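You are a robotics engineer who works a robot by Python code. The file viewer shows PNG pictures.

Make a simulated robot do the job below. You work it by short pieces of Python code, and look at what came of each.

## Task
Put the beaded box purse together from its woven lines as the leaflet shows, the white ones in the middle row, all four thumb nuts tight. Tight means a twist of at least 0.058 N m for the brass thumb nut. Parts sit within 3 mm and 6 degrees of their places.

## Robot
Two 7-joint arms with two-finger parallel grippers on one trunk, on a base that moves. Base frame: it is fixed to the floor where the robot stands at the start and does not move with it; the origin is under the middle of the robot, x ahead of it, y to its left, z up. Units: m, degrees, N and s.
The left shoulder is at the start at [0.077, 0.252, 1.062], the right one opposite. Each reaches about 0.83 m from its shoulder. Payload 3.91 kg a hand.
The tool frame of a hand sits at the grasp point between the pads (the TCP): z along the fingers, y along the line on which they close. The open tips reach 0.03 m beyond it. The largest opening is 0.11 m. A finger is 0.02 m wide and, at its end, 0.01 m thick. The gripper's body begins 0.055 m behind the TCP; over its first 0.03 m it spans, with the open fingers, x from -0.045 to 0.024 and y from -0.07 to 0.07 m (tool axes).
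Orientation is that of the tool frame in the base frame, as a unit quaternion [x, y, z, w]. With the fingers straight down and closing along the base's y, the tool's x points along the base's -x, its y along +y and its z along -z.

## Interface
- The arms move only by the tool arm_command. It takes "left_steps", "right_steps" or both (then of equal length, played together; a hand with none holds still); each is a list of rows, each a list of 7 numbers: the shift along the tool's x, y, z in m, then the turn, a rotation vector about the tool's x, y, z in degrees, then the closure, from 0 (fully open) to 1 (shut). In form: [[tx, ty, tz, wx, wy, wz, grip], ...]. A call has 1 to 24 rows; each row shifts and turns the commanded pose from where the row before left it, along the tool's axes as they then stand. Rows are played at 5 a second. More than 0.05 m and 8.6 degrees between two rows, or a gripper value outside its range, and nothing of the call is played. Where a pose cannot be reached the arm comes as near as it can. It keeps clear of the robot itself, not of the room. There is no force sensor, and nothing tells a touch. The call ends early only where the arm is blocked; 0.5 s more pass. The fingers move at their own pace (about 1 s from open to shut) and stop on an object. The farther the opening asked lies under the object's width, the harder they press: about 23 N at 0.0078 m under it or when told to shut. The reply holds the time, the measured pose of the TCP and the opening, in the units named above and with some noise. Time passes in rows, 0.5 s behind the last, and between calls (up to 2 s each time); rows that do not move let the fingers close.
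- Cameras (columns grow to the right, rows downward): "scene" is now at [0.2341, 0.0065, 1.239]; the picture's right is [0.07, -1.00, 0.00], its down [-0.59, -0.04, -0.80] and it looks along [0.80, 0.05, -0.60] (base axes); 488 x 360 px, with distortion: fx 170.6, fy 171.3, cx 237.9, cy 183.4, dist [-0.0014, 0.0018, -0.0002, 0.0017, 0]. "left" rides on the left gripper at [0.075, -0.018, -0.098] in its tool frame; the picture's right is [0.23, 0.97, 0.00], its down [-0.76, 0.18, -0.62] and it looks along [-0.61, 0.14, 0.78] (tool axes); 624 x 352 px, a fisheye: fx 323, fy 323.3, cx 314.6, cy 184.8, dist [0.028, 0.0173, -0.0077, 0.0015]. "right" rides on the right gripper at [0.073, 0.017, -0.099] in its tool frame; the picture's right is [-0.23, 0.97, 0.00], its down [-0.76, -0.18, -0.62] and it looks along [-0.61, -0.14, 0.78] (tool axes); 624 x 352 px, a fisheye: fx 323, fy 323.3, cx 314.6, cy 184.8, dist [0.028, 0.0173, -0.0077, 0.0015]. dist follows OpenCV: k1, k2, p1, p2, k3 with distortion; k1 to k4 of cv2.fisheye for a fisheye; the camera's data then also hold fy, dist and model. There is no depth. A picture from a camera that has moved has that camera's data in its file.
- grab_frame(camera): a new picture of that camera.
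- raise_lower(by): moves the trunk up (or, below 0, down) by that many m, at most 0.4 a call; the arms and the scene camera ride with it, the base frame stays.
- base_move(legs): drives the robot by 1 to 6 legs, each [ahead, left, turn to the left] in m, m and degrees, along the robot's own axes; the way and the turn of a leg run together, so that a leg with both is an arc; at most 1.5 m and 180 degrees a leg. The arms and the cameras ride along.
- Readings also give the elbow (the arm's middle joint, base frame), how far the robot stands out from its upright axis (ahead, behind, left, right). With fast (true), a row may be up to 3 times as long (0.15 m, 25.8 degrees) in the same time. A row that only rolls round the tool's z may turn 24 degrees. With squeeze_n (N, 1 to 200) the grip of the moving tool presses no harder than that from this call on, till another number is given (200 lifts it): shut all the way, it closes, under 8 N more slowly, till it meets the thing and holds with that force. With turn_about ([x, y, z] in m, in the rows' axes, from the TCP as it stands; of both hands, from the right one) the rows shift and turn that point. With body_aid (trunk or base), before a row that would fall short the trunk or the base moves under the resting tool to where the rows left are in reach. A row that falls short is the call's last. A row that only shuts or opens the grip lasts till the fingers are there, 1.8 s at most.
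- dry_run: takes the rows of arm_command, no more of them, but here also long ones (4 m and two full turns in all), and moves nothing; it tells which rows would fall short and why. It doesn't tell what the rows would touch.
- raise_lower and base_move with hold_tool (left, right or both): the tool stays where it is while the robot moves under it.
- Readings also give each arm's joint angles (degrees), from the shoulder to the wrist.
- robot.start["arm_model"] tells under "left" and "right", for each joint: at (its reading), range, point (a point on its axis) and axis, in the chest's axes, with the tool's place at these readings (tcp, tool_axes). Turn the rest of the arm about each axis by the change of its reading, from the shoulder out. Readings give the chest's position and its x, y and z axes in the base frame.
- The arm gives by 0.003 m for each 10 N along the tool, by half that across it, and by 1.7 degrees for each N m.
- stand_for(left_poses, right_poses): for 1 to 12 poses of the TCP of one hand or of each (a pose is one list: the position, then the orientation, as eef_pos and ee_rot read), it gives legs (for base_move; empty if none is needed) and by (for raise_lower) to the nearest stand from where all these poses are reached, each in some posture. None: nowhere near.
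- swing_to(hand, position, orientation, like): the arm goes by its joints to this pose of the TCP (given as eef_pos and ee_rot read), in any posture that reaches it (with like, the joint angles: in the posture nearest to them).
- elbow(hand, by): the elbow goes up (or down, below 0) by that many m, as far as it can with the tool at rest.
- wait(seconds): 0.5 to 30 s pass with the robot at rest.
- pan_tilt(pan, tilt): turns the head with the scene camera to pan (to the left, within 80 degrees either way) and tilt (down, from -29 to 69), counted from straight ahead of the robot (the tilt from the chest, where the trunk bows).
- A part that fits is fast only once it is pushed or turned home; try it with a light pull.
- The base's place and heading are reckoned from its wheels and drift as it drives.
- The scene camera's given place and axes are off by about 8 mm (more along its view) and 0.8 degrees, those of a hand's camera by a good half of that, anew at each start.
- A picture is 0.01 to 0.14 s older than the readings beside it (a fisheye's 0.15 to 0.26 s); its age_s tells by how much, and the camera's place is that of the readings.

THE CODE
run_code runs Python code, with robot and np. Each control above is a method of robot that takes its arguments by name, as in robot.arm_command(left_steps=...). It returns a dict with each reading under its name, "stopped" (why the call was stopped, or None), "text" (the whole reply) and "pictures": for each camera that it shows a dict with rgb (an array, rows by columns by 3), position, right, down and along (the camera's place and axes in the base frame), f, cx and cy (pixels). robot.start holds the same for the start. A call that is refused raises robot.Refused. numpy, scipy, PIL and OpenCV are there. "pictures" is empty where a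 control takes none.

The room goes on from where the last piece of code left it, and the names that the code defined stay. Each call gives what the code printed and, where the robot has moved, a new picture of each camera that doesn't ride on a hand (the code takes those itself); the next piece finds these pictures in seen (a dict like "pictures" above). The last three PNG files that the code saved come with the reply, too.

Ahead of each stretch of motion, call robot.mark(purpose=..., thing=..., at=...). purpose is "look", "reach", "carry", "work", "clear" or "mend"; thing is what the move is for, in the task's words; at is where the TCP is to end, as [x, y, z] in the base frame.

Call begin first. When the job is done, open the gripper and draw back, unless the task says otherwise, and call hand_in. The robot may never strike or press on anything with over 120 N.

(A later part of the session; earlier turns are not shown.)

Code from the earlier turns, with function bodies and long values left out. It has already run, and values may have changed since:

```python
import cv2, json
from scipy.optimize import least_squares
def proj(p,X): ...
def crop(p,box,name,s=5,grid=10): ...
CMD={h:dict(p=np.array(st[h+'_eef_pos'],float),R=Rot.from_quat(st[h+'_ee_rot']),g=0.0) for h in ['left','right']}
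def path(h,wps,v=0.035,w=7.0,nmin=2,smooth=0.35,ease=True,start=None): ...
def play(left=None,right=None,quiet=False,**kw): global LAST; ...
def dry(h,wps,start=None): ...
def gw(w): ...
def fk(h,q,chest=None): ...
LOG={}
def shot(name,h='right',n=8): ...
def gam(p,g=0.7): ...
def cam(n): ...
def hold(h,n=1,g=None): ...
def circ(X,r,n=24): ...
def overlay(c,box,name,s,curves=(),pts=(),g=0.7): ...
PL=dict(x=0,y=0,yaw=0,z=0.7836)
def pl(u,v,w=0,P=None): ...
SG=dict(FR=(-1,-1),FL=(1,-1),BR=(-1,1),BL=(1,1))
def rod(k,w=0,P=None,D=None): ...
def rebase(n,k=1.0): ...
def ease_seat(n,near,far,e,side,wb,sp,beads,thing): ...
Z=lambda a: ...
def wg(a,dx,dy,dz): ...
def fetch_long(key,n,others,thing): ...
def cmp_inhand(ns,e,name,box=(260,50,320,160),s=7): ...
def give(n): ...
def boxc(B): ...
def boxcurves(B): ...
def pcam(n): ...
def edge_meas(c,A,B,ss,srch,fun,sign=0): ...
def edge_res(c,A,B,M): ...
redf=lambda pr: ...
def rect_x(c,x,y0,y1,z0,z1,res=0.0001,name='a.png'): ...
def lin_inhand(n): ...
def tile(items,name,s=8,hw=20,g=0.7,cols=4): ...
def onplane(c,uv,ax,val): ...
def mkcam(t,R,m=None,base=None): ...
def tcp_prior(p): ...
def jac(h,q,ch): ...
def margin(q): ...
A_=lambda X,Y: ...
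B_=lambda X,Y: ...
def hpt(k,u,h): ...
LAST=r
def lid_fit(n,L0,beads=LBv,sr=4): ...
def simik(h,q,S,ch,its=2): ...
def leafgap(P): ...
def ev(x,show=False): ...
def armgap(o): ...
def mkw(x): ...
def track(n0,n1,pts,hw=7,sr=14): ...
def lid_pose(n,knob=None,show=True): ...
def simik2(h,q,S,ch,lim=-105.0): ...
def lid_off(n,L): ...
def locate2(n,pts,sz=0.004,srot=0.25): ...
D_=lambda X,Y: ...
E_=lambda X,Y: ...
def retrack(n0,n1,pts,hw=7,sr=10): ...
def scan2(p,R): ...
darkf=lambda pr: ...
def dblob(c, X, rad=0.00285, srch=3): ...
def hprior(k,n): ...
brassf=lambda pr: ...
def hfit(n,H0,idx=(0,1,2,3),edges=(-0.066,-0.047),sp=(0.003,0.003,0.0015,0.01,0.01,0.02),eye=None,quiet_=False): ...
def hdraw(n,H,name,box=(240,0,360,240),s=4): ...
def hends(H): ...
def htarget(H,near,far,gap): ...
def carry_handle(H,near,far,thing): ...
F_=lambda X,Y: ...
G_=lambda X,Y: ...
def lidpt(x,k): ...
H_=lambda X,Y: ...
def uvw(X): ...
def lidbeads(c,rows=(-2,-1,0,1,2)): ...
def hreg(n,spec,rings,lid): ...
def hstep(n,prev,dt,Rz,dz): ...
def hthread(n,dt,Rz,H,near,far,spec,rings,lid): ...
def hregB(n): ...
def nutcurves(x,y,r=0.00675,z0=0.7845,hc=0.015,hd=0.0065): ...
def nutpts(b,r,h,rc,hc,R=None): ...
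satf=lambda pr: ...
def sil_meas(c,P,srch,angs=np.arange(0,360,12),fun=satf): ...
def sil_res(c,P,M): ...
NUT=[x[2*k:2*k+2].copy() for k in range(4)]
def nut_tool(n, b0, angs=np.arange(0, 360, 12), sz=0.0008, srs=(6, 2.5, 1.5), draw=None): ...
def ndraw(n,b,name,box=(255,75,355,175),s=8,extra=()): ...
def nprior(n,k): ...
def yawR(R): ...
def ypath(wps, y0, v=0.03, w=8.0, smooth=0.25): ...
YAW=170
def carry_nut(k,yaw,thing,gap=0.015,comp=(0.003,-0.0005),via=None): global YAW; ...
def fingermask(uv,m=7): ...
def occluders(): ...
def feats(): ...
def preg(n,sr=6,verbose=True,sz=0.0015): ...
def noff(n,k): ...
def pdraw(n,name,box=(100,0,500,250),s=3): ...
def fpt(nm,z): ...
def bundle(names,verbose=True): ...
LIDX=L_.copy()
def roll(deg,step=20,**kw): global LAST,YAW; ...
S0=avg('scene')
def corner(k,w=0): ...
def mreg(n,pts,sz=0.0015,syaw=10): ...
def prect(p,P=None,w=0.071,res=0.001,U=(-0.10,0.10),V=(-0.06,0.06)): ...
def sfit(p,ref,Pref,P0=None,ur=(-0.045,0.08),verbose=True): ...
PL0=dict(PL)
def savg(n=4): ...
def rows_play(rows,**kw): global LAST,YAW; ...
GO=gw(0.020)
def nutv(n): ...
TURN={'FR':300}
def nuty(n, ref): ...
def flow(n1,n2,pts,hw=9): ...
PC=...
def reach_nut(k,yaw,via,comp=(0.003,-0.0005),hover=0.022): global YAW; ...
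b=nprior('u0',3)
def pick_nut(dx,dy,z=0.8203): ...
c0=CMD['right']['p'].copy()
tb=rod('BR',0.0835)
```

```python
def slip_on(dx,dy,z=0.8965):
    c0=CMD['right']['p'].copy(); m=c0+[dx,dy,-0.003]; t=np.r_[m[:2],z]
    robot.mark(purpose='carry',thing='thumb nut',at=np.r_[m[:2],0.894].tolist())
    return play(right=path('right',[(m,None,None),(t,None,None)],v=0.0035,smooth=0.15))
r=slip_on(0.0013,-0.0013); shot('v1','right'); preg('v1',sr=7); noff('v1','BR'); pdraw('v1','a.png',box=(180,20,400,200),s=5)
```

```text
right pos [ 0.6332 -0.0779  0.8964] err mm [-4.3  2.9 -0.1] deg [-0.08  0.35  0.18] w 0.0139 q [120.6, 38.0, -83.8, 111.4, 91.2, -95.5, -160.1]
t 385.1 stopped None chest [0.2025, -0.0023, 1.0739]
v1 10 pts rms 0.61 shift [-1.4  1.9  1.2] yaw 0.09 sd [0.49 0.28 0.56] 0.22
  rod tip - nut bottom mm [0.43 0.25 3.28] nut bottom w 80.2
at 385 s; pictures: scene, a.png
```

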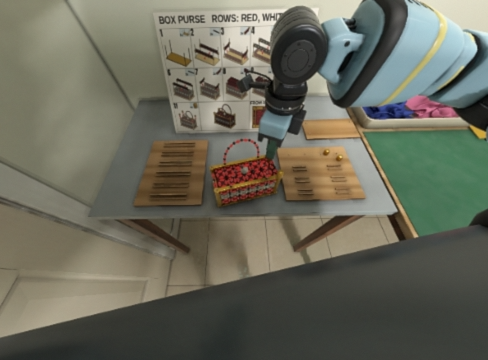

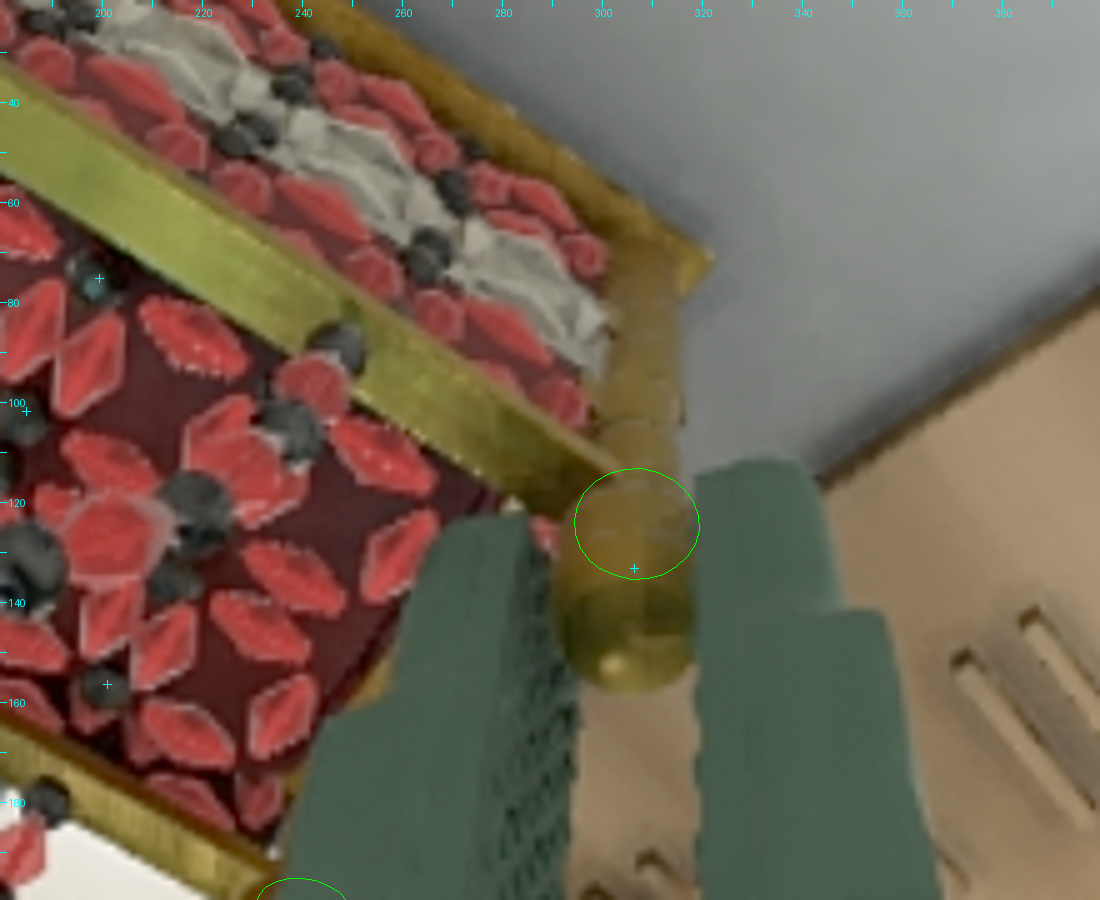

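```python
def nutc(n,R_=15.3,verbose=True):
    a=cv2.GaussianBlur(LOG[n]['rgb'].astype(np.float32),(0,0),0.6); y=(np.minimum(a[...,0],a[...,1])-a[...,2])/(a[...,1]+a[...,2]+8)
    an=np.radians(np.arange(-10,191,5)); best=None
    us=np.arange(294,317,0.25); vs=np.arange(134,156,0.25); U,V=np.meshgrid(us,vs); sc=np.zeros_like(U)
    for t in an:
        f=lambda r:cv2.remap(y,(U+r*np.cos(t)*1.03).astype(np.float32),(V+r*np.sin(t)).astype(np.float32),cv2.INTER_LINEAR)
        sc+=np.clip(f(R_-1.2)-f(R_+1.2),-0.1,0.15)
    i,j=np.unravel_index(sc.argmax(),sc.shape)
    if verbose: print(n,'nut u %.2f lower edge v %.2f score %.3f'%(us[j],vs[i]+R_,sc.max()/len(an)))
    return us[j],vs[i]+R_
for n in ['n14','r0','n6','v1','s0','q0','o0','t0','t8']: nutc(n)
def stroke(deg,pre=(),**kw):
    n=int(np.ceil(deg/23.9)); return rows_play(list(pre)+[[0,0,0,0,0,deg/n,1.0]]*n,**kw)
def windback(deg,up=0.003):
    n=int(np.ceil(deg/23.9)); return rows_play([[0,0,-up,0,0,0,1.0],[0,0,0,0,0,0,GO]]+[[0,0,0,0,0,-deg/n,GO]]*n)
robot.mark(purpose='work',thing='thumb nut',at=np.r_[CMD['right']['p'][:2],0.891].tolist())
r=stroke(325,pre=[[0,0,0.003,0,0,0,1.0],[0,0,0.0025,0,0,0,1.0]]); TURN['BR']=325; shot('v2','right'); nutc('v2'); Pn=sfit(savg(),S0,PL0,PC)
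ez=r['right_eef_pos'][2]-CMD['right']['p'][2]
if abs(Pn['yaw']-PC['yaw'])<3 and ez>0.0015:
    PC=Pn; r=windback(325); shot('v3','right'); nutc('v3')
tile([(LOG[n],(305,138)) for n in ['v1','v2','v3'] if n in LOG],'c.png',s=7,hw=32,cols=3)
```

```text
n14 nut u 304.50 lower edge v 159.55 score 0.150
r0 nut u 309.50 lower edge v 158.80 score 0.150
n6 nut u 303.75 lower edge v 157.30 score 0.145
v1 nut u 304.00 lower edge v 157.55 score 0.150
s0 nut u 304.00 lower edge v 160.80 score 0.143
q0 nut u 305.75 lower edge v 163.30 score 0.126
o0 nut u 304.25 lower edge v 160.80 score 0.141
t0 nut u 304.50 lower edge v 159.30 score 0.147
t8 nut u 304.75 lower edge v 163.30 score 0.135
right pos [ 0.6342 -0.08    0.8953] err mm [-3.3  0.8  4.3] deg [0.  0.  0.6] w 0.0138 q [123.2, 38.3, -87.1, 111.6, 91.9, -93.1, 164.6]
t 388.8 stopped None chest [0.2023, -0.0027, 1.0733]
v2 nut u 304.25 lower edge v 158.55 score 0.150
purse d mm [ 1.2 -3.5] dyaw -0.42 rms 9.5
right pos [ 0.6345 -0.0785  0.8933] err mm [-3.   2.3 -0.7] deg [-0.44  0.27  0.5 ] w 0.0195 q [120.3, 38.0, -84.1, 111.5, 90.5, -95.4, -160.2]
t 392.7 stopped None chest [0.202, -0.0023, 1.0738]
v3 nut u 305.00 lower edge v 160.30 score 0.148
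at 393 s; pictures: scene, c.png
```

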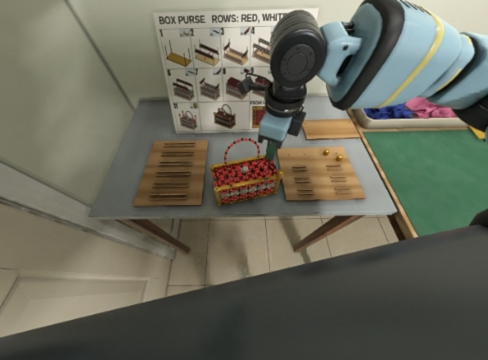

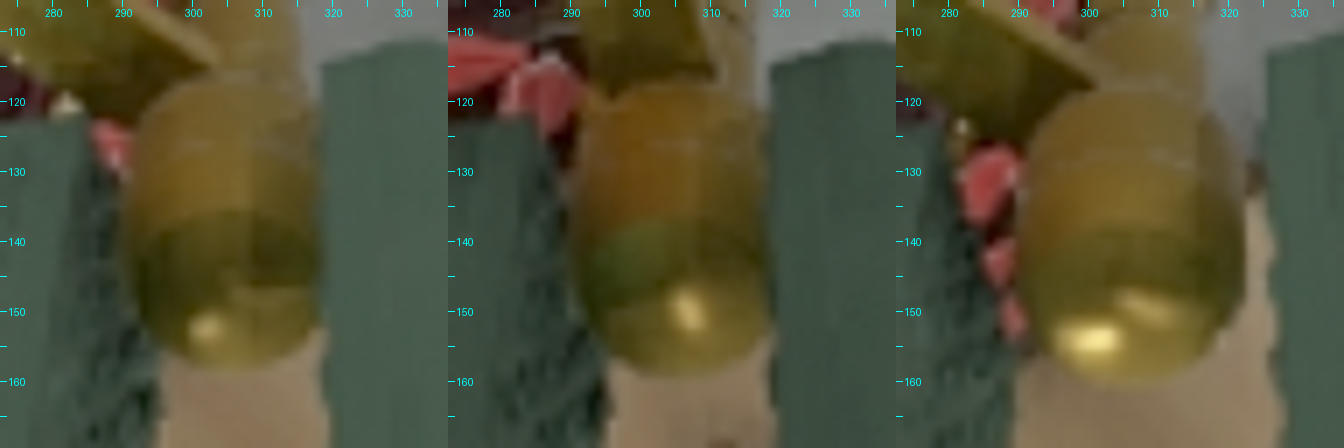

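```python
CNT=[0]
def look(tag):
    CNT[0]+=1; n='%s_%d'%(tag,CNT[0]); shot(n,'right',n=4); u,v=nutc(n,verbose=False); return n,u,v
def cycle(k,parts,press=0.003):
    """fingers open round the nut, wrist wound back. Grips, turns in parts; returns True on slip."""
    global PC
    n,u,v=look(k); dx=-(v-160)/2.2e3; dy=(u-304.2)/2.3e3; pre=[]
    if np.hypot(dx,dy)>0.0007: pre=[[dx,dy,0,0,0,0,GO]]
    print('open: u,v',u,v,'corr',np.round([dx*1e3,dy*1e3],1))
    pre+=[[0,0,0,0,0,0,1.0],[0,0,press,0,0,0,1.0]]; v0=v+dx*2.2e3*(len(pre)==3); names=[n]
    for d in parts:
        r=stroke(d,pre=pre); pre=[]; TURN[k]+=d; n,u,v=look(k); names.append(n); Pn=sfit(savg(),S0,PL0,PC,ur=UR); dy_=Pn['yaw']-PC['yaw']; PC=Pn
        ez=r['right_eef_pos'][2]-CMD['right']['p'][2]; w=r['right_width']
        print('  turned',TURN[k],'w %.1f'%(w*1e3),'press %.1f'%(ez*1e3),'nut dv %.1f'%(v-v0))
        if r['stopped'] or abs(dy_)>4: return 'odd',names
        if ez<0.0015 or v-v0>2.4 or w>0.01405: return 'slip',names
    return 'free',names
UR=(-0.045,0.08)
st,nm=cycle('BR',[325]); print(st)
if st=='free':
    windback(325); st,nm2=cycle('BR',[141,184]); nm+=nm2; print(st)
tile([(LOG[n],(305,138)) for n in nm],'c.png',s=5,hw=30,cols=5)
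```

```text
open: u,v 305.0 160.3 corr [-0.1  0.3]
right pos [ 0.6333 -0.0804  0.8931] err mm [-4.2  0.4  2.1] deg [-0.33  0.14  0.19] w 0.0137 q [122.1, 38.4, -86.3, 111.7, 91.4, -93.8, 164.9]
t 396.7 stopped None chest [0.2019, -0.0012, 1.074]
purse d mm [ 1.7 -3.7] dyaw -1.29 rms 11.4
  turned 650 w 13.7 press 2.1 nut dv 0.8
free
right pos [ 0.6333 -0.0794  0.8933] err mm [-4.2  1.4 -0.7] deg [-0.22  0.14  0.34] w 0.0194 q [120.0, 38.1, -84.0, 111.7, 90.3, -95.3, -159.9]
t 400.6 stopped None chest [0.2009, -0.0022, 1.0754]
open: u,v 306.75 162.8 corr [-1.3  1.1]
right pos [ 0.6336 -0.0797  0.8936] err mm [-4.3  2.7  2.6] deg [0.14 0.18 0.5 ] w 0.0139 q [121.3, 38.5, -84.6, 111.9, 91.1, -94.5, -19.2]
t 403.1 stopped None chest [0.2018, -0.002, 1.0708]
purse d mm [ 3.4 -4.2] dyaw -2.21 rms 9.4
  turned 791 w 13.9 press 2.6 nut dv -1.2
right pos [ 0.6341 -0.0825  0.8928] err mm [-3.8 -0.1  1.8] deg [-0.17  0.15  0.35] w 0.0139 q [121.7, 38.6, -85.6, 111.8, 91.3, -94.2, 164.6]
t 405.1 stopped None chest [0.2017, -0.0027, 1.073]
purse d mm [ 3.7 -4.1] dyaw -2.68 rms 9.3
  turned 975 w 13.9 press 1.8 nut dv -0.7
free
at 405 s; pictures: scene, c.png
```

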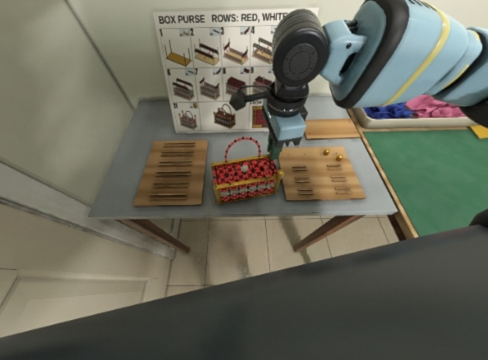

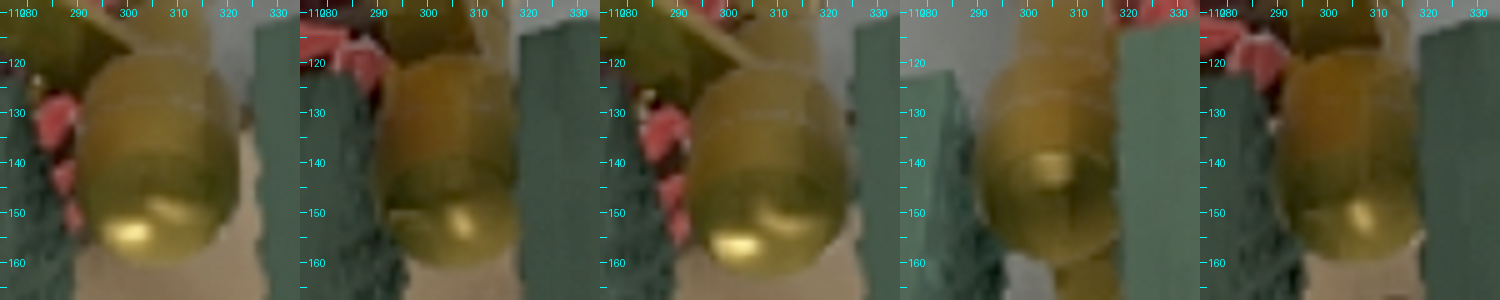

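```python
windback(325,up=0.004); st,nm=cycle('BR',[190,45,45,45],press=0.004); print(st,YAW)
tile([(LOG[n],(305,138)) for n in nm],'c.png',s=5,hw=30,cols=5)
```

```text
right pos [ 0.6334 -0.0804  0.8956] err mm [-4.5  2.   0.6] deg [-0.32  0.08  0.34] w 0.0199 q [120.5, 38.2, -83.2, 111.7, 90.7, -96.1, -160.0]
t 408.9 stopped None chest [0.2016, -0.0008, 1.0694]
open: u,v 305.0 160.55 corr [-0.3  0.3]
right pos [ 0.6338 -0.0801  0.8946] err mm [-4.1  2.3  3.6] deg [-0.26  0.    0.49] w 0.0136 q [120.7, 38.3, -84.1, 111.8, 90.6, -95.3, 29.8]
t 411.6 stopped None chest [0.2019, -0.0024, 1.0722]
purse d mm [ 4.  -4.2] dyaw -2.57 rms 9.5
  turned 1165 w 13.6 press 3.6 nut dv -1.2
right pos [ 0.6341 -0.0818  0.8929] err mm [-3.8  0.6  1.9] deg [-0.37  0.32  0.26] w 0.0141 q [121.0, 38.3, -84.6, 111.5, 91.0, -95.1, 74.8]
t 412.5 stopped None chest [0.2015, -0.0022, 1.0721]
purse d mm [ 4.  -4.2] dyaw -2.51 rms 9.3
  turned 1210 w 14.1 press 1.9 nut dv 1.2
slip 8.000000000000057
at 412 s; pictures: scene, c.png
```

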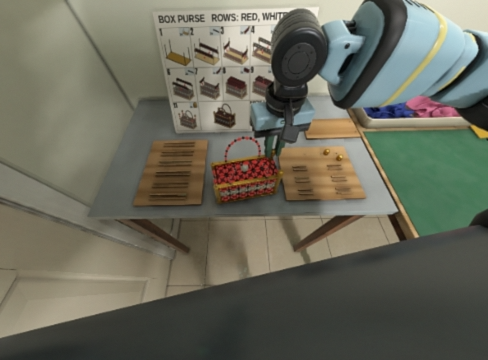

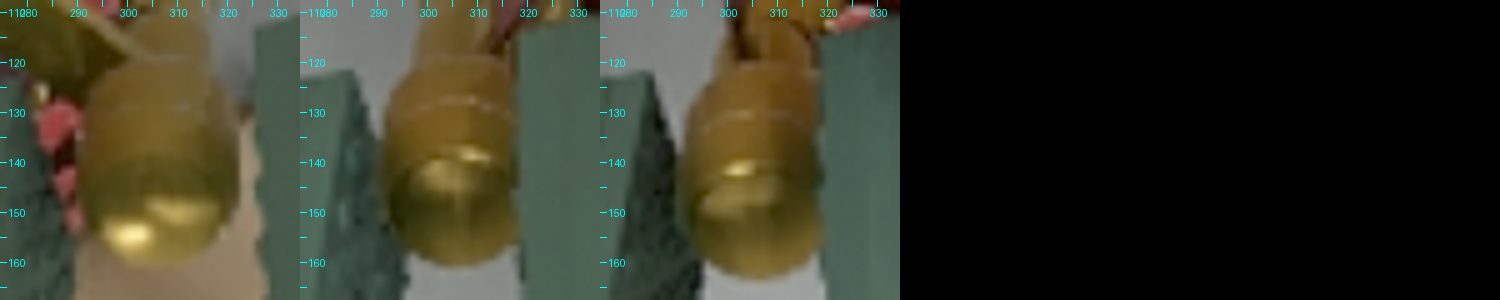

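```python
def finish(k,parts=(34,34,22)):
    global PC
    names=[]
    for d in parts:
        r=stroke(d); TURN[k]+=d; n,u,v=look(k); names.append(n); Pn=sfit(savg(),S0,PL0,PC,ur=UR); dy_=Pn['yaw']-PC['yaw']; PC=Pn
        print('  turned',TURN[k],'w %.1f'%(r['right_width']*1e3),'press %.1f'%((r['right_eef_pos'][2]-CMD['right']['p'][2])*1e3),'nut v %.1f'%v)
        if r['stopped'] or abs(dy_)>4: break
    return names
nm=finish('BR'); print(YAW); crop(gam(LOG[nm[-1]],0.7),(100,0,560,260),'a.png',3,grid=10)
```

```text
right pos [ 0.6329 -0.0805  0.892 ] err mm [-5.   1.9  1. ] deg [-0.15  0.39  0.46] w 0.0142 q [120.0, 38.4, -83.5, 111.7, 90.6, -95.6, 108.6]
t 413.2 stopped None chest [0.2017, -0.0019, 1.0721]
purse d mm [ 4.  -4.2] dyaw -2.48 rms 8.7
  turned 1244 w 14.2 press 1.0 nut v 163.3
right pos [ 0.6337 -0.0805  0.8915] err mm [-4.2  1.9  0.5] deg [0.02 0.26 0.16] w 0.0138 q [120.4, 38.6, -84.1, 111.9, 90.6, -94.9, 142.9]
t 414.3 stopped None chest [0.2018, -0.0009, 1.0715]
purse d mm [ 4.  -4.3] dyaw -2.58 rms 8.9
  turned 1278 w 13.8 press 0.5 nut v 165.1
right pos [ 0.6343 -0.0809  0.8922] err mm [-3.6  1.5  1.2] deg [-0.1   0.24  0.28] w 0.014 q [120.5, 38.4, -84.7, 111.7, 90.5, -94.6, 164.7]
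t 414.9 stopped None chest [0.2018, -0.0021, 1.0741]
purse d mm [ 3.9 -4.1] dyaw -2.58 rms 9.1
  turned 1300 w 14.0 press 1.2 nut v 163.8
-81.99999999999994
at 415 s; pictures: scene, a.png
```

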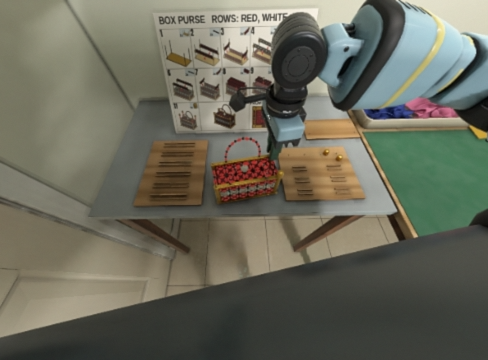

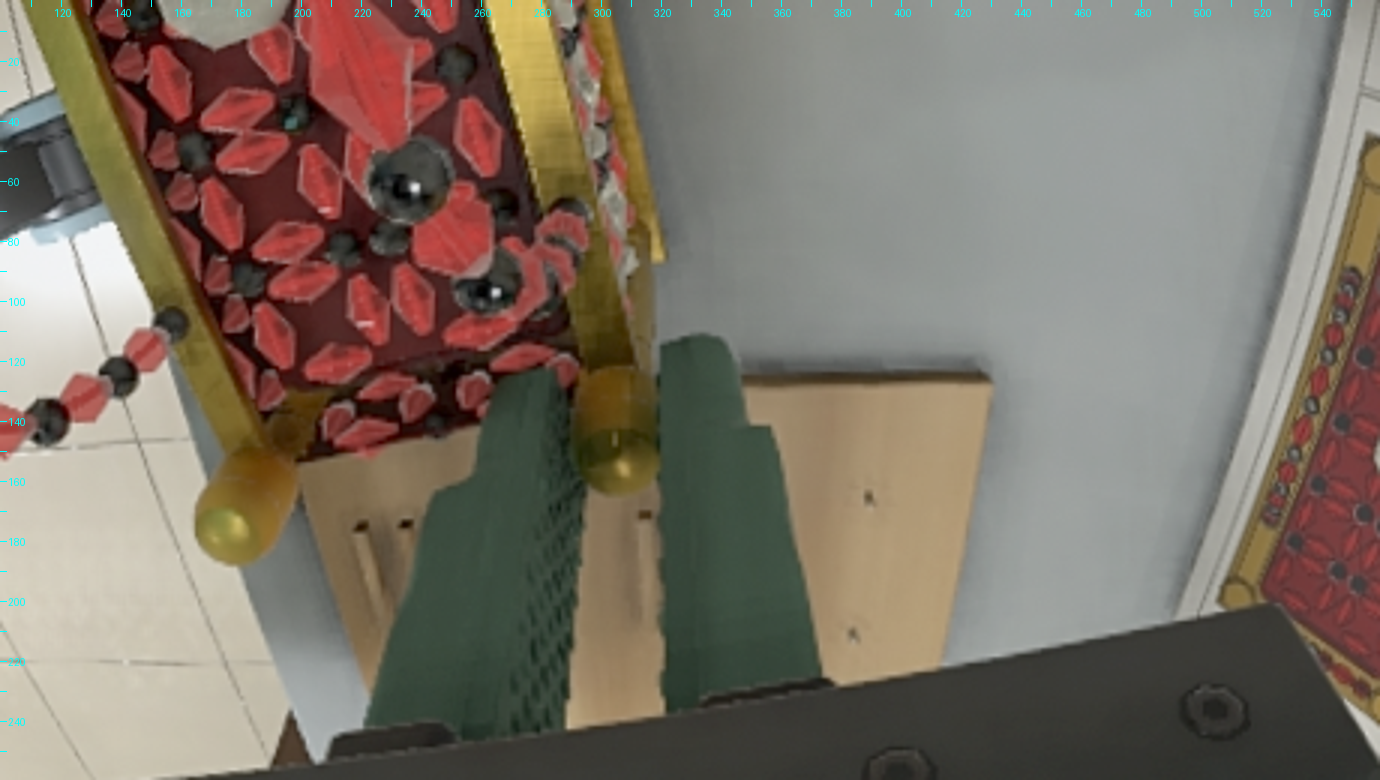

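```python
NUTON=['FR','BR']; PL.update(PC); print(PL,[np.round(rod(k,0.0835),4) for k in SG])
```

```text
{'x': np.float64(0.5922284041768471), 'y': np.float64(-0.010329156622165426), 'yaw': np.float64(98.89447249684092), 'z': 0.7836} [array([ 0.5722, -0.0894,  0.8671]), array([0.549 , 0.0588, 0.8671]), array([ 0.6354, -0.0795,  0.8671]), array([0.6122, 0.0687, 0.8671])]
at 415 s; pictures: none, as the robot has not moved
```

```python
ch=(np.array(LAST['chest position']),np.array(LAST['chest axes']).T)
qL=np.array(LAST['left_joint angles']); tL,RL,pL=fk('left',qL,ch); LA=np.r_[np.linspace(pL[1],pL[3],10),np.linspace(pL[3],pL[5],10),np.linspace(pL[5],tL+RL[:,2]*0.03,10),[tL+RL@[0.075,-0.018,-0.098]]]
for k in ['FL','BL']:
    t=rod(k,0.0835)+[0,0,0.027]
    S=path('right',ypath([(CMD['right']['p']+[0,0,0.09],YAW,None),(t+[0,0,0.09],90,None),(t,90,None)],YAW))
    o=simik2('right',LAST['right_joint angles'],S,ch)[-1]; A=np.r_[np.linspace(o[4],o[1],14),np.linspace(o[1],o[3],12),np.linspace(o[3],t,8)]
    print(k,np.round(o[0],1),'elbow',np.round(o[1],3),'wrist',np.round(o[3],3),'axis gap to left arm %.3f'%np.linalg.norm(A[:,None]-LA[None],axis=2).min())
    dry('right',ypath([(CMD['right']['p']+[0,0,0.09],YAW,None),(t+[0,0,0.09],90,None),(t,260,None),(t,-50,None)],YAW))
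```

```text
FL [117.2  14.1 -81.3 109.   87.8 -98.6  14.2] elbow [ 0.595 -0.243  1.039] wrist [0.549 0.059 1.084] axis gap to left arm 0.281
every row is in reach
BL [117.9  13.  -81.4  96.1  86.6 -98.    2.3] elbow [ 0.595 -0.237  1.043] wrist [0.612 0.069 1.084] axis gap to left arm 0.253
every row is in reach
at 415 s; pictures: scene
```

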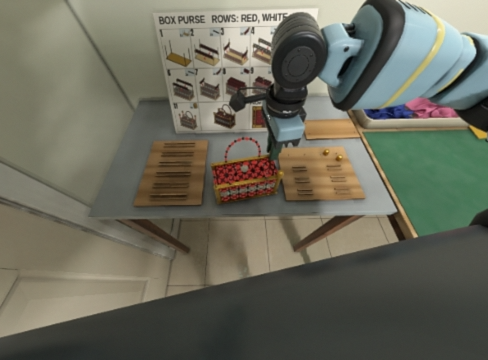

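```python
r=reach_nut(0,180,[(np.array([0.648,-0.13,0.92]),0.3),(np.array([0.670,-0.285,0.88]),0.93)],comp=(0.004,-0.0015))
shot('w0','right'); b=nprior('w0',0); print(np.round(b*1e3,1)); ndraw('w0',b,'a.png',box=(245,55,365,165),s=8)
```

```text
every row is in reach
right pos [ 0.6683 -0.2946  0.8427] err mm [-3.4  1.3  0.2] deg [-0.34  0.23  0.46] w 0.0236 q [110.9, 68.6, -82.0, 111.1, 85.4, -89.6, -128.4]
t 423.3 stopped None chest [0.2016, -0.0031, 1.0752]
['right_elbow: [0.4585, -0.5174, 1.0401]', "right joints allow a turn about the tool's z of: [300.0, -40.0]"]
[-0.5 -0.2 57.2]
at 423 s; pictures: scene, a.png
```

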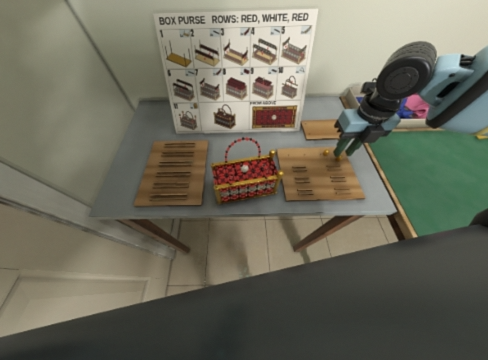

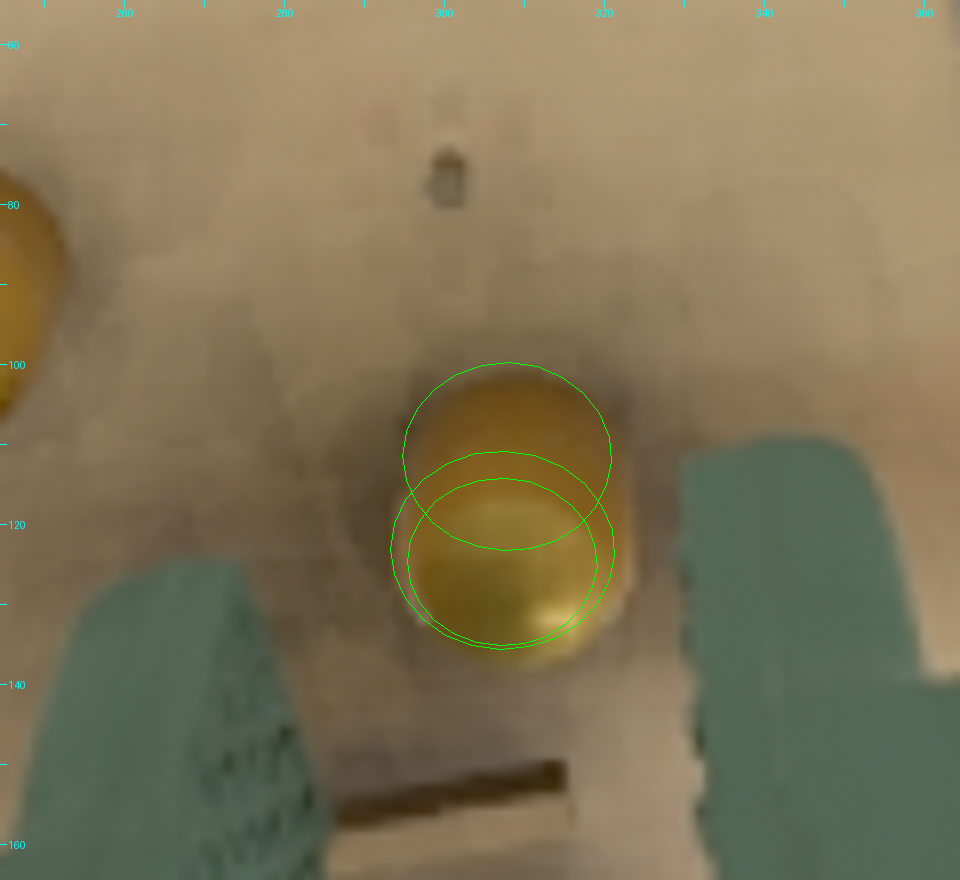

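```python
r=pick_nut(-0.0012,0.0006,z=0.8208); shot('w1','right'); nutc('w1'); tile([(LOG[n],(305,138)) for n in ['u1','w1']],'c.png',s=8,hw=32,cols=2)
```

```text
right pos [ 0.6674 -0.2943  0.8226] err mm [-3.1  2.2  1.8] deg [-0.34  0.23  0.34] w 0.0136 q [108.5, 68.5, -82.8, 110.8, 83.5, -87.1, -128.3]
t 424.9 stopped None chest [0.2016, -0.0031, 1.0752]
w1 nut u 304.50 lower edge v 160.30 score 0.142
at 425 s; pictures: scene, c.png
```

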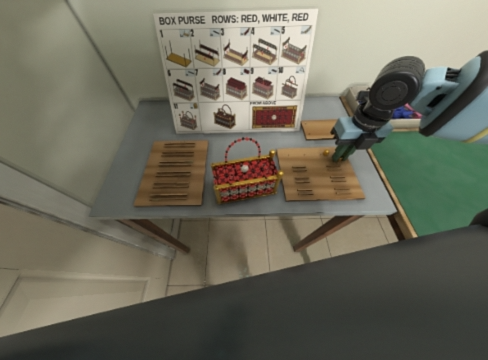

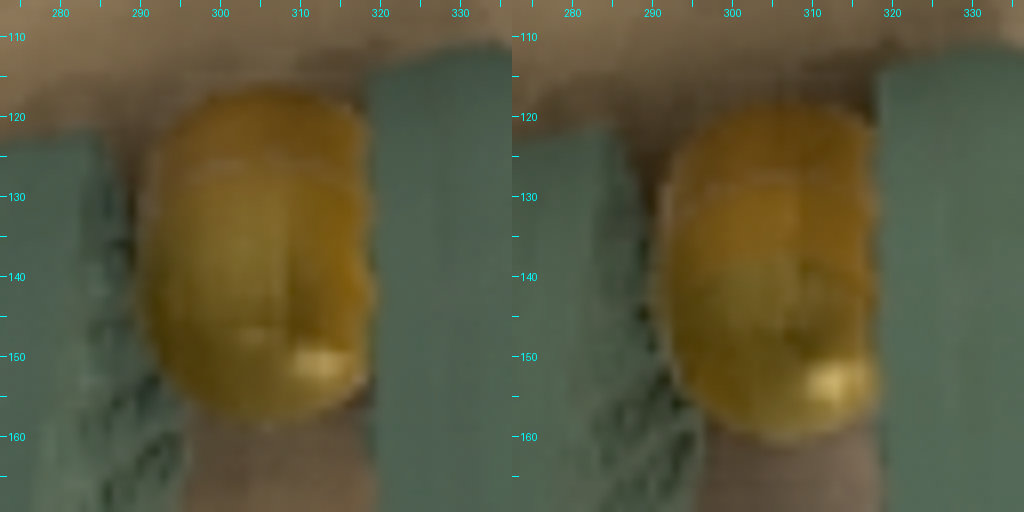

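```python
NB=np.array([-0.0005,-0.0002,0.035])
c0=CMD['right']['p'].copy(); tb=rod('FL',0.0835)
r=carry_nut('FL',260,'thumb nut',gap=0.007,comp=(0.003,-0.003),via=[(np.r_[c0[:2],0.85],0.05),(np.array([0.60,-0.13,0.98]),0.5),(np.r_[tb[0]+0.006,tb[1]-0.03,0.99],0.9),(np.r_[tb[0]+0.003,tb[1]+0.0,0.96],1.0)])
shot('x0','right'); UR=(-0.08,0.03); preg('x0',sr=8); noff('x0','FL'); pdraw('x0','a.png',box=(200,0,560,220),s=4)
```

```text
every row is in reach
right pos [0.5468 0.0561 0.9091] err mm [-5.5 -0.2  0. ] deg [-0.28  0.51  0.27] w 0.0136 q [124.1, 14.8, -85.2, 109.3, 93.9, -94.5, -155.8]
t 429.7 stopped None chest [0.2021, -0.0024, 1.0719]
["right joints allow a turn about the tool's z of: [330.0, -10.0]"]
x0 11 pts rms 0.32 shift [-0.4  1.2  1.3] yaw 0.62 sd [0.28 0.51 0.71] 0.24
  rod tip - nut bottom mm [ 1.52  1.48 -8.4 ] nut bottom w 91.9
at 430 s; pictures: scene, a.png
```

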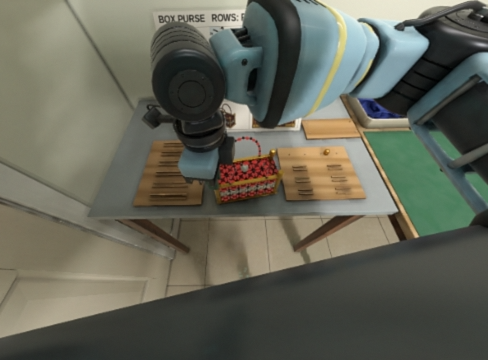

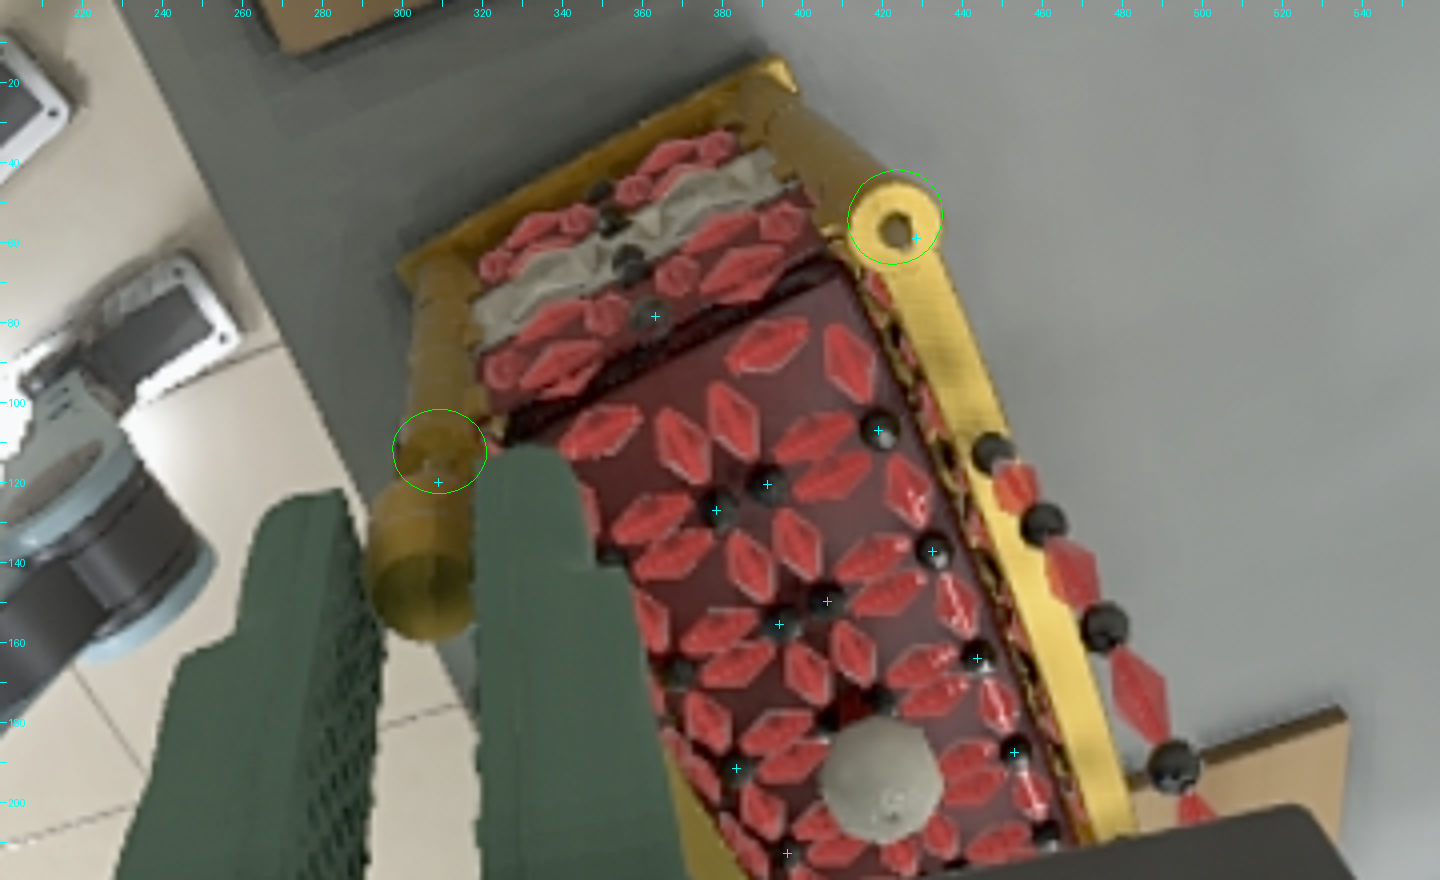

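```python
shot('x0b','right',n=20); p=LOG['x0b']
tile([(p,(423,56)),(p,(395,20)),(p,(302,68)),(p,(362,76))],'a.png',s=10,hw=16)
q=dict(p); b=p['rgb'].astype(float); q['rgb']=np.clip((b-25)/(110-25)*255,0,255).astype(np.uint8); crop(q,(285,92,335,132),'b.png',18,grid=5)
```

```text
at 430 s; pictures: a.png, b.png
```

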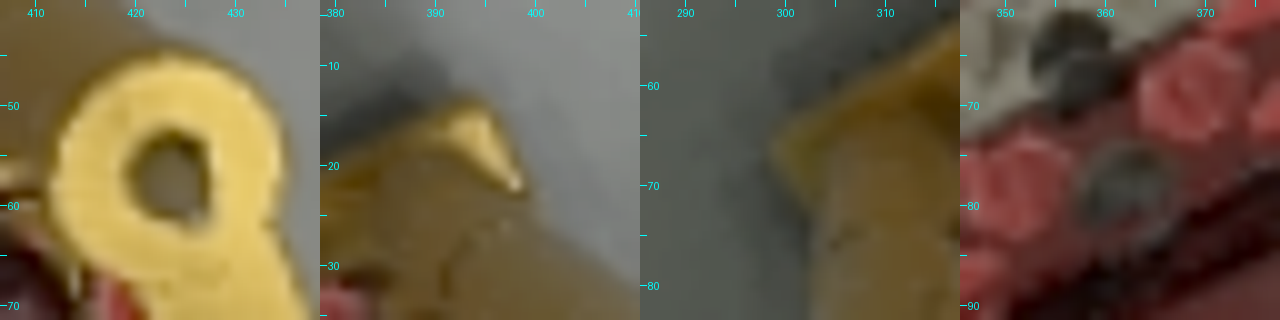

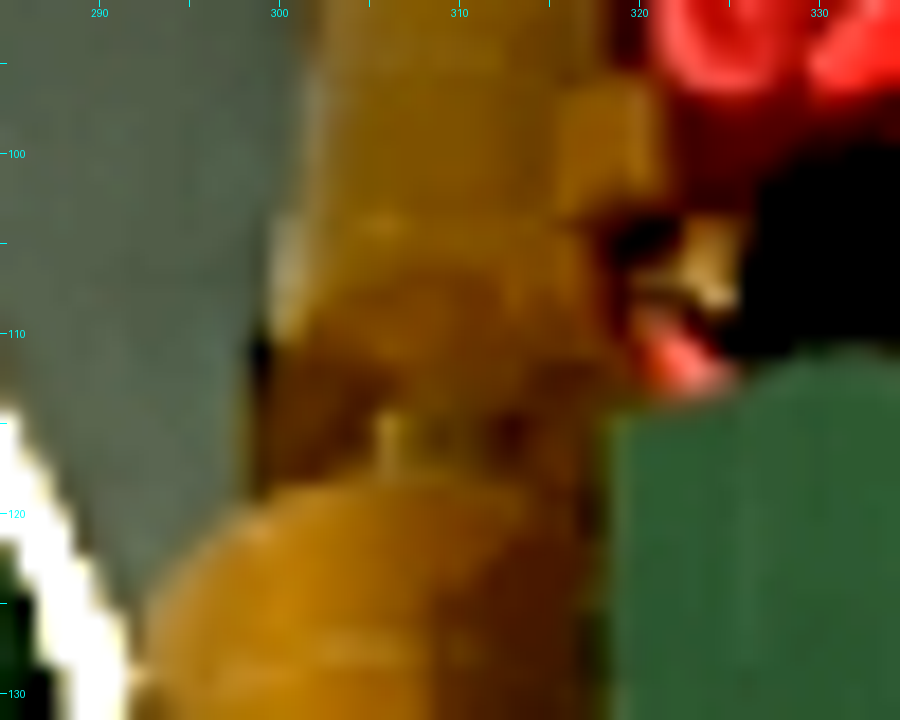

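```python
pts=[(rod('FL',0.075),(309.7,116.5),0.7),(rod('BL',0.075),(423.3,56.7),0.6),(corner('FL',-0.0015),(298.3,65.5),1.2),(corner('BL',-0.0015),(395,13.3),1.2),(pl(0.075,0,0.069),(362,78.8),1.0)]
mreg('x0',pts,sz=0.001); noff('x0','FL')
def lidfit(n,obs,fix_w=True):
    c=cam(n)
    def mk(x): L=LIDX.copy(); L[0]=x[0]; L[1]=x[1]; L[3]=x[2]; L[2]=x[3]; return L
    f=lambda x:np.r_[np.concatenate([(proj(c,lidpt(mk(x),k))[0]-uv)/0.5 for k,uv in obs]),(x[3]-0.0691)/0.0007]
    s=least_squares(f,[LIDX[0],LIDX[1],LIDX[3],LIDX[2]],x_scale=1e-3,loss='soft_l1'); print('lid u,v mm',np.round(s.x[:2]*1e3,2),'yaw %.2f'%np.degrees(s.x[2]),'w %.1f'%(s.x[3]*1e3),'rms %.2f'%(0.5*np.sqrt((s.fun**2).mean()))); return mk(s.x)
def lidobs(n): return [(k,uv) for X,uv,sg_ in LOG[n]['pts'] for k in [min(lidbeads(None),key=lambda a:np.linalg.norm(uvw(X)[:2]*0+a[1][:2]-X[:2]))[0]] if sg_==1.0]
OB=lidobs('x0'); L2=lidfit('x0',OB)
overlay(cam('x0'),(280,0,500,220),'a.png',5,[circ(rod(k,0.075),0.006) for k in SG],[lidpt(L2,k) for k,_ in OB]+[corner(k,-0.0015) for k in SG]+[pl(0.075,0,0.069)])
```

```text
x0 shift [0.13 2.28 0.07] [-0.05 -0.03  0.22] sd [0.29 0.47 0.71] res [-0.9 -1.1 -0.2 -0.8  0.4  0.5  0.  -0.2  1.3  2.8]
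  rod tip - nut bottom mm [ 0.96  0.44 -7.12] nut bottom w 90.6
lid u,v mm [ 3.07 -0.75] yaw 0.03 w 68.1 rms 0.26
at 430 s; pictures: a.png
```

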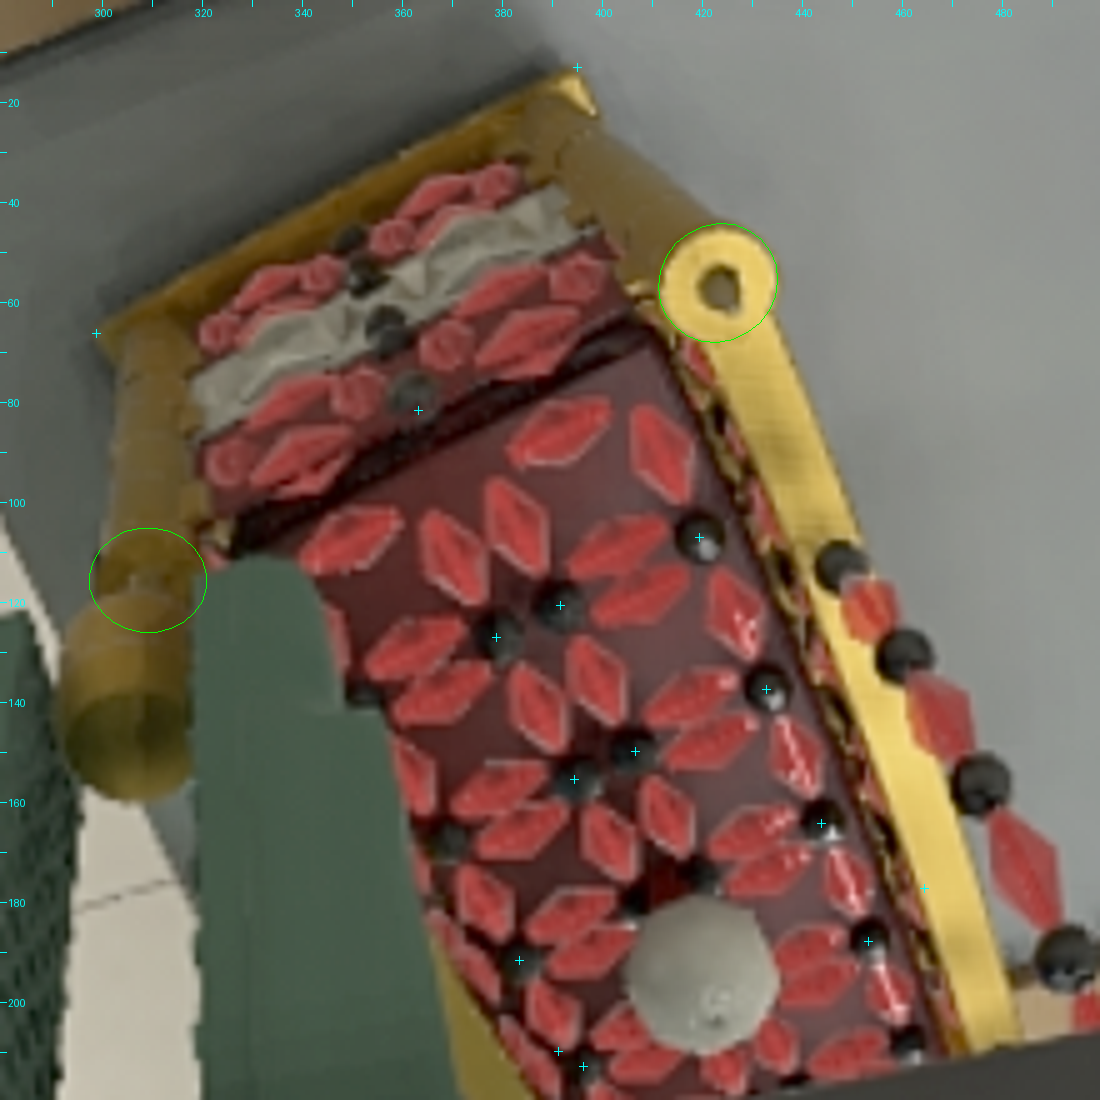

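```python
LIDX[0]=0.003; LIDX[1]=-0.00085; LIDX[3]=0.004
r=slip_on(0.0012,0.0001,z=0.897); shot('x1','right'); preg('x1',sr=6); noff('x1','FL'); nutc('x1'); pdraw('x1','a.png',box=(260,20,480,200),s=5)
```

```text
right pos [0.5473 0.0581 0.8971] err mm [-6.2  1.7  0.1] deg [-0.29  0.35  0.34] w 0.0136 q [122.9, 14.6, -86.2, 108.9, 92.4, -93.8, -156.1]
t 431.1 stopped None chest [0.2016, -0.0025, 1.072]
x1 9 pts rms 0.61 shift [-0.7  1.6 -0.9] yaw 0.43 sd [0.29 0.61 0.79] 0.32
  rod tip - nut bottom mm [0.59 0.06 5.61] nut bottom w 77.9
x1 nut u 304.00 lower edge v 158.80 score 0.138
at 431 s; pictures: scene, a.png
```

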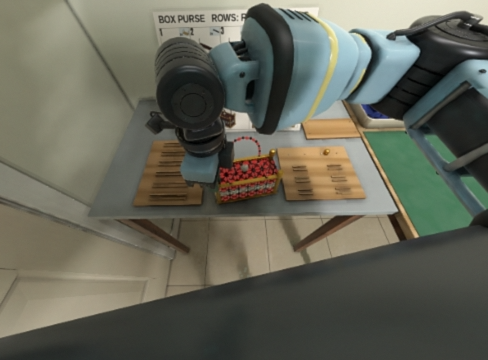

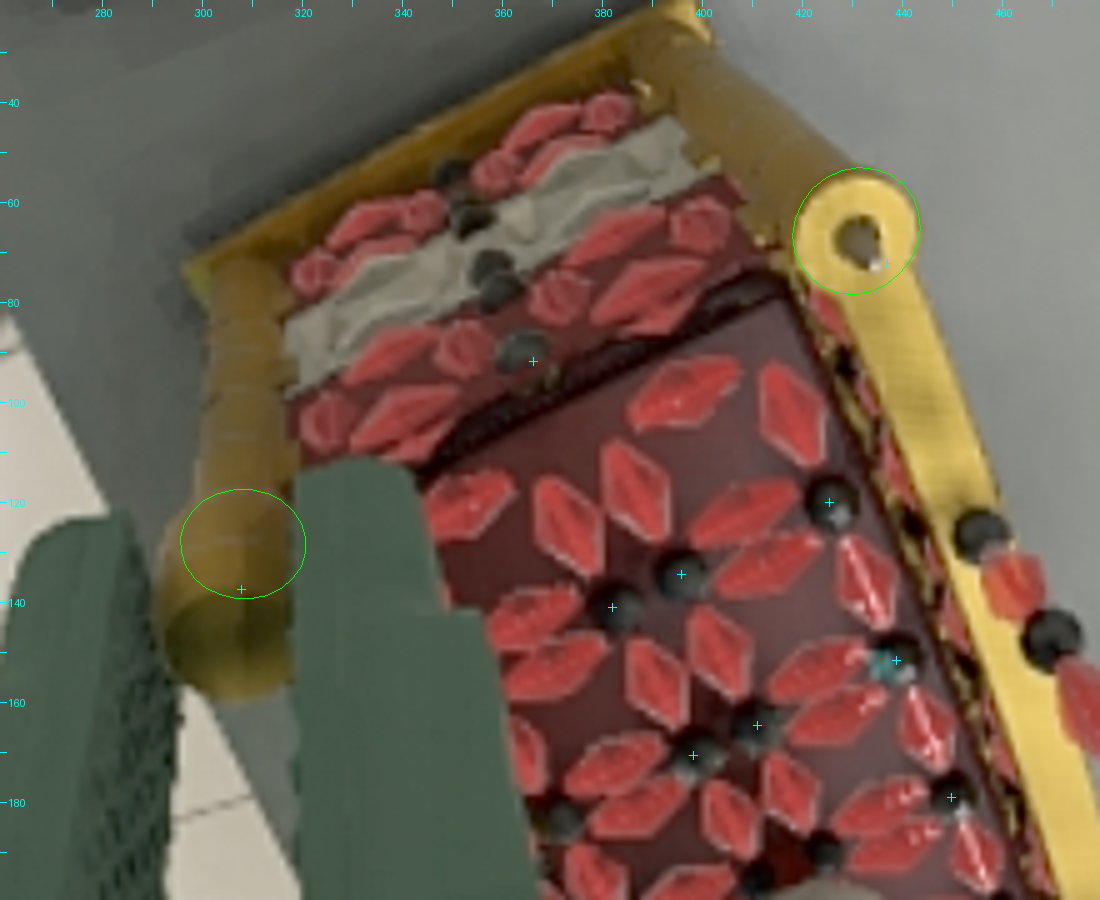

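```python
UR=(-0.05,0.03); PC=sfit(savg(),S0,PL0,PC,ur=UR)
robot.mark(purpose='work',thing='thumb nut',at=np.r_[CMD['right']['p'][:2],0.8915].tolist())
r=stroke(322,pre=[[0,0,0.003,0,0,0,1.0],[0,0,0.0025,0,0,0,1.0]]); TURN['FL']=322; n,u,v=look('FL'); print(u,v); Pn=sfit(savg(),S0,PL0,PC,ur=UR); nm=[n]
ez=r['right_eef_pos'][2]-CMD['right']['p'][2]
if abs(Pn['yaw']-PC['yaw'])<4 and ez>0.001 and not r['stopped']:
    PC=Pn; windback(322,up=0.0035); st,nm2=cycle('FL',[322],press=0.0035); nm+=nm2; print(st)
tile([(LOG[n],(305,138)) for n in nm],'c.png',s=6,hw=32,cols=3)
```

```text
purse d mm [ 4.3 -4. ] dyaw -2.68 rms 14.7
right pos [0.548  0.0578 0.8957] err mm [-5.5  1.4  4.2] deg [0.08 0.35 0.41] w 0.0136 q [128.3, 14.9, -91.7, 109.2, 95.8, -87.8, 165.4]
t 435.0 stopped None chest [0.2029, -0.0028, 1.0705]
304.0 158.8
purse d mm [ 3.9 -4. ] dyaw -2.54 rms 17.7
right pos [0.548  0.0585 0.8955] err mm [-5.5  2.1  0.5] deg [0.01 0.16 0.34] w 0.0194 q [122.0, 14.8, -86.3, 109.2, 91.3, -93.5, -156.0]
t 438.8 stopped None chest [0.2009, -0.0022, 1.0752]
open: u,v 304.5 162.3 corr [-1.   0.1]
right pos [0.5469 0.0571 0.8938] err mm [-6.5  1.8  2.3] deg [0.   0.   0.56] w 0.0137 q [126.2, 15.1, -90.5, 109.4, 93.9, -89.1, 165.5]
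t 442.8 stopped None chest [0.2004, -0.0019, 1.0732]
purse d mm [ 4.  -3.9] dyaw -2.83 rms 18.2
  turned 644 w 13.7 press 2.3 nut dv -0.7
free
at 443 s; pictures: scene, c.png
```

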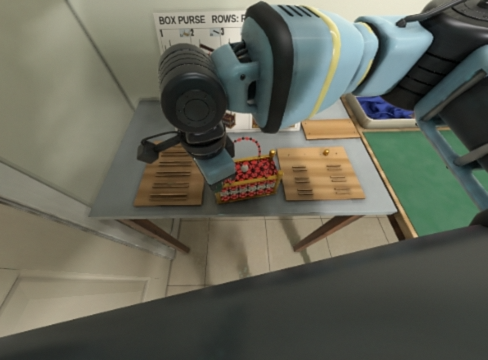

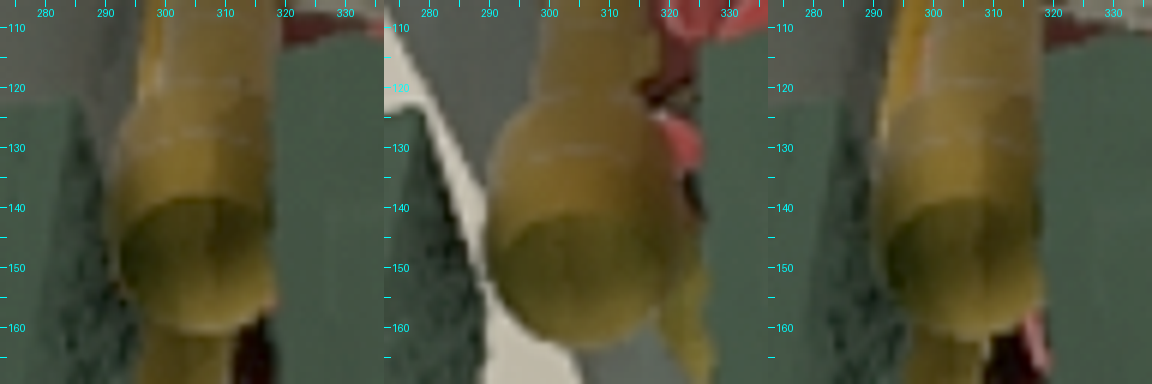

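```python
windback(322,up=0.0035); st,nm=cycle('FL',[322],press=0.0035); print(st)
if st=='free':
    windback(324,up=0.0038); st,nm2=cycle('FL',[190,56],press=0.004); nm+=nm2; print(st,YAW)
tile([(LOG[n],(305,138)) for n in nm],'c.png',s=5,hw=30,cols=5)
```

```text
right pos [0.5473 0.0583 0.8947] err mm [-6.1  3.  -0.3] deg [-0.15  0.18  0.59] w 0.0195 q [121.7, 14.8, -85.8, 109.2, 91.2, -94.1, -156.2]
t 446.6 stopped None chest [0.2008, -0.0019, 1.073]
open: u,v 303.5 159.05 corr [ 0.4 -0.3]
right pos [0.5486 0.0569 0.8944] err mm [-4.8  1.6  2.9] deg [-0.2   0.12  0.66] w 0.0136 q [125.1, 14.9, -89.3, 109.2, 93.2, -90.6, 165.6]
t 450.5 stopped None chest [0.2008, -0.0029, 1.0743]
purse d mm [ 4.2 -3.8] dyaw -2.82 rms 18.1
  turned 966 w 13.6 press 2.9 nut dv -0.2
free
right pos [0.5493 0.0558 0.8951] err mm [-4.1  0.5 -0.2] deg [-0.38  0.43  0.62] w 0.0197 q [120.4, 14.8, -84.6, 109.1, 90.6, -95.4, -158.6]
t 454.5 stopped None chest [0.2017, -0.0012, 1.0749]
open: u,v 302.75 157.8 corr [ 1.  -0.6]
right pos [0.5474 0.0582 0.8923] err mm [-5.6  1.8  1. ] deg [0.03 0.16 0.75] w 0.0139 q [122.6, 14.8, -86.6, 109.4, 91.5, -93.1, 31.7]
t 457.2 stopped None chest [0.2013, -0.0016, 1.0712]
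purse d mm [ 3.7 -3.4] dyaw -3.04 rms 35.4
  turned 1156 w 13.9 press 1.0 nut dv 2.6
slip 72.0
at 457 s; pictures: scene, c.png
```

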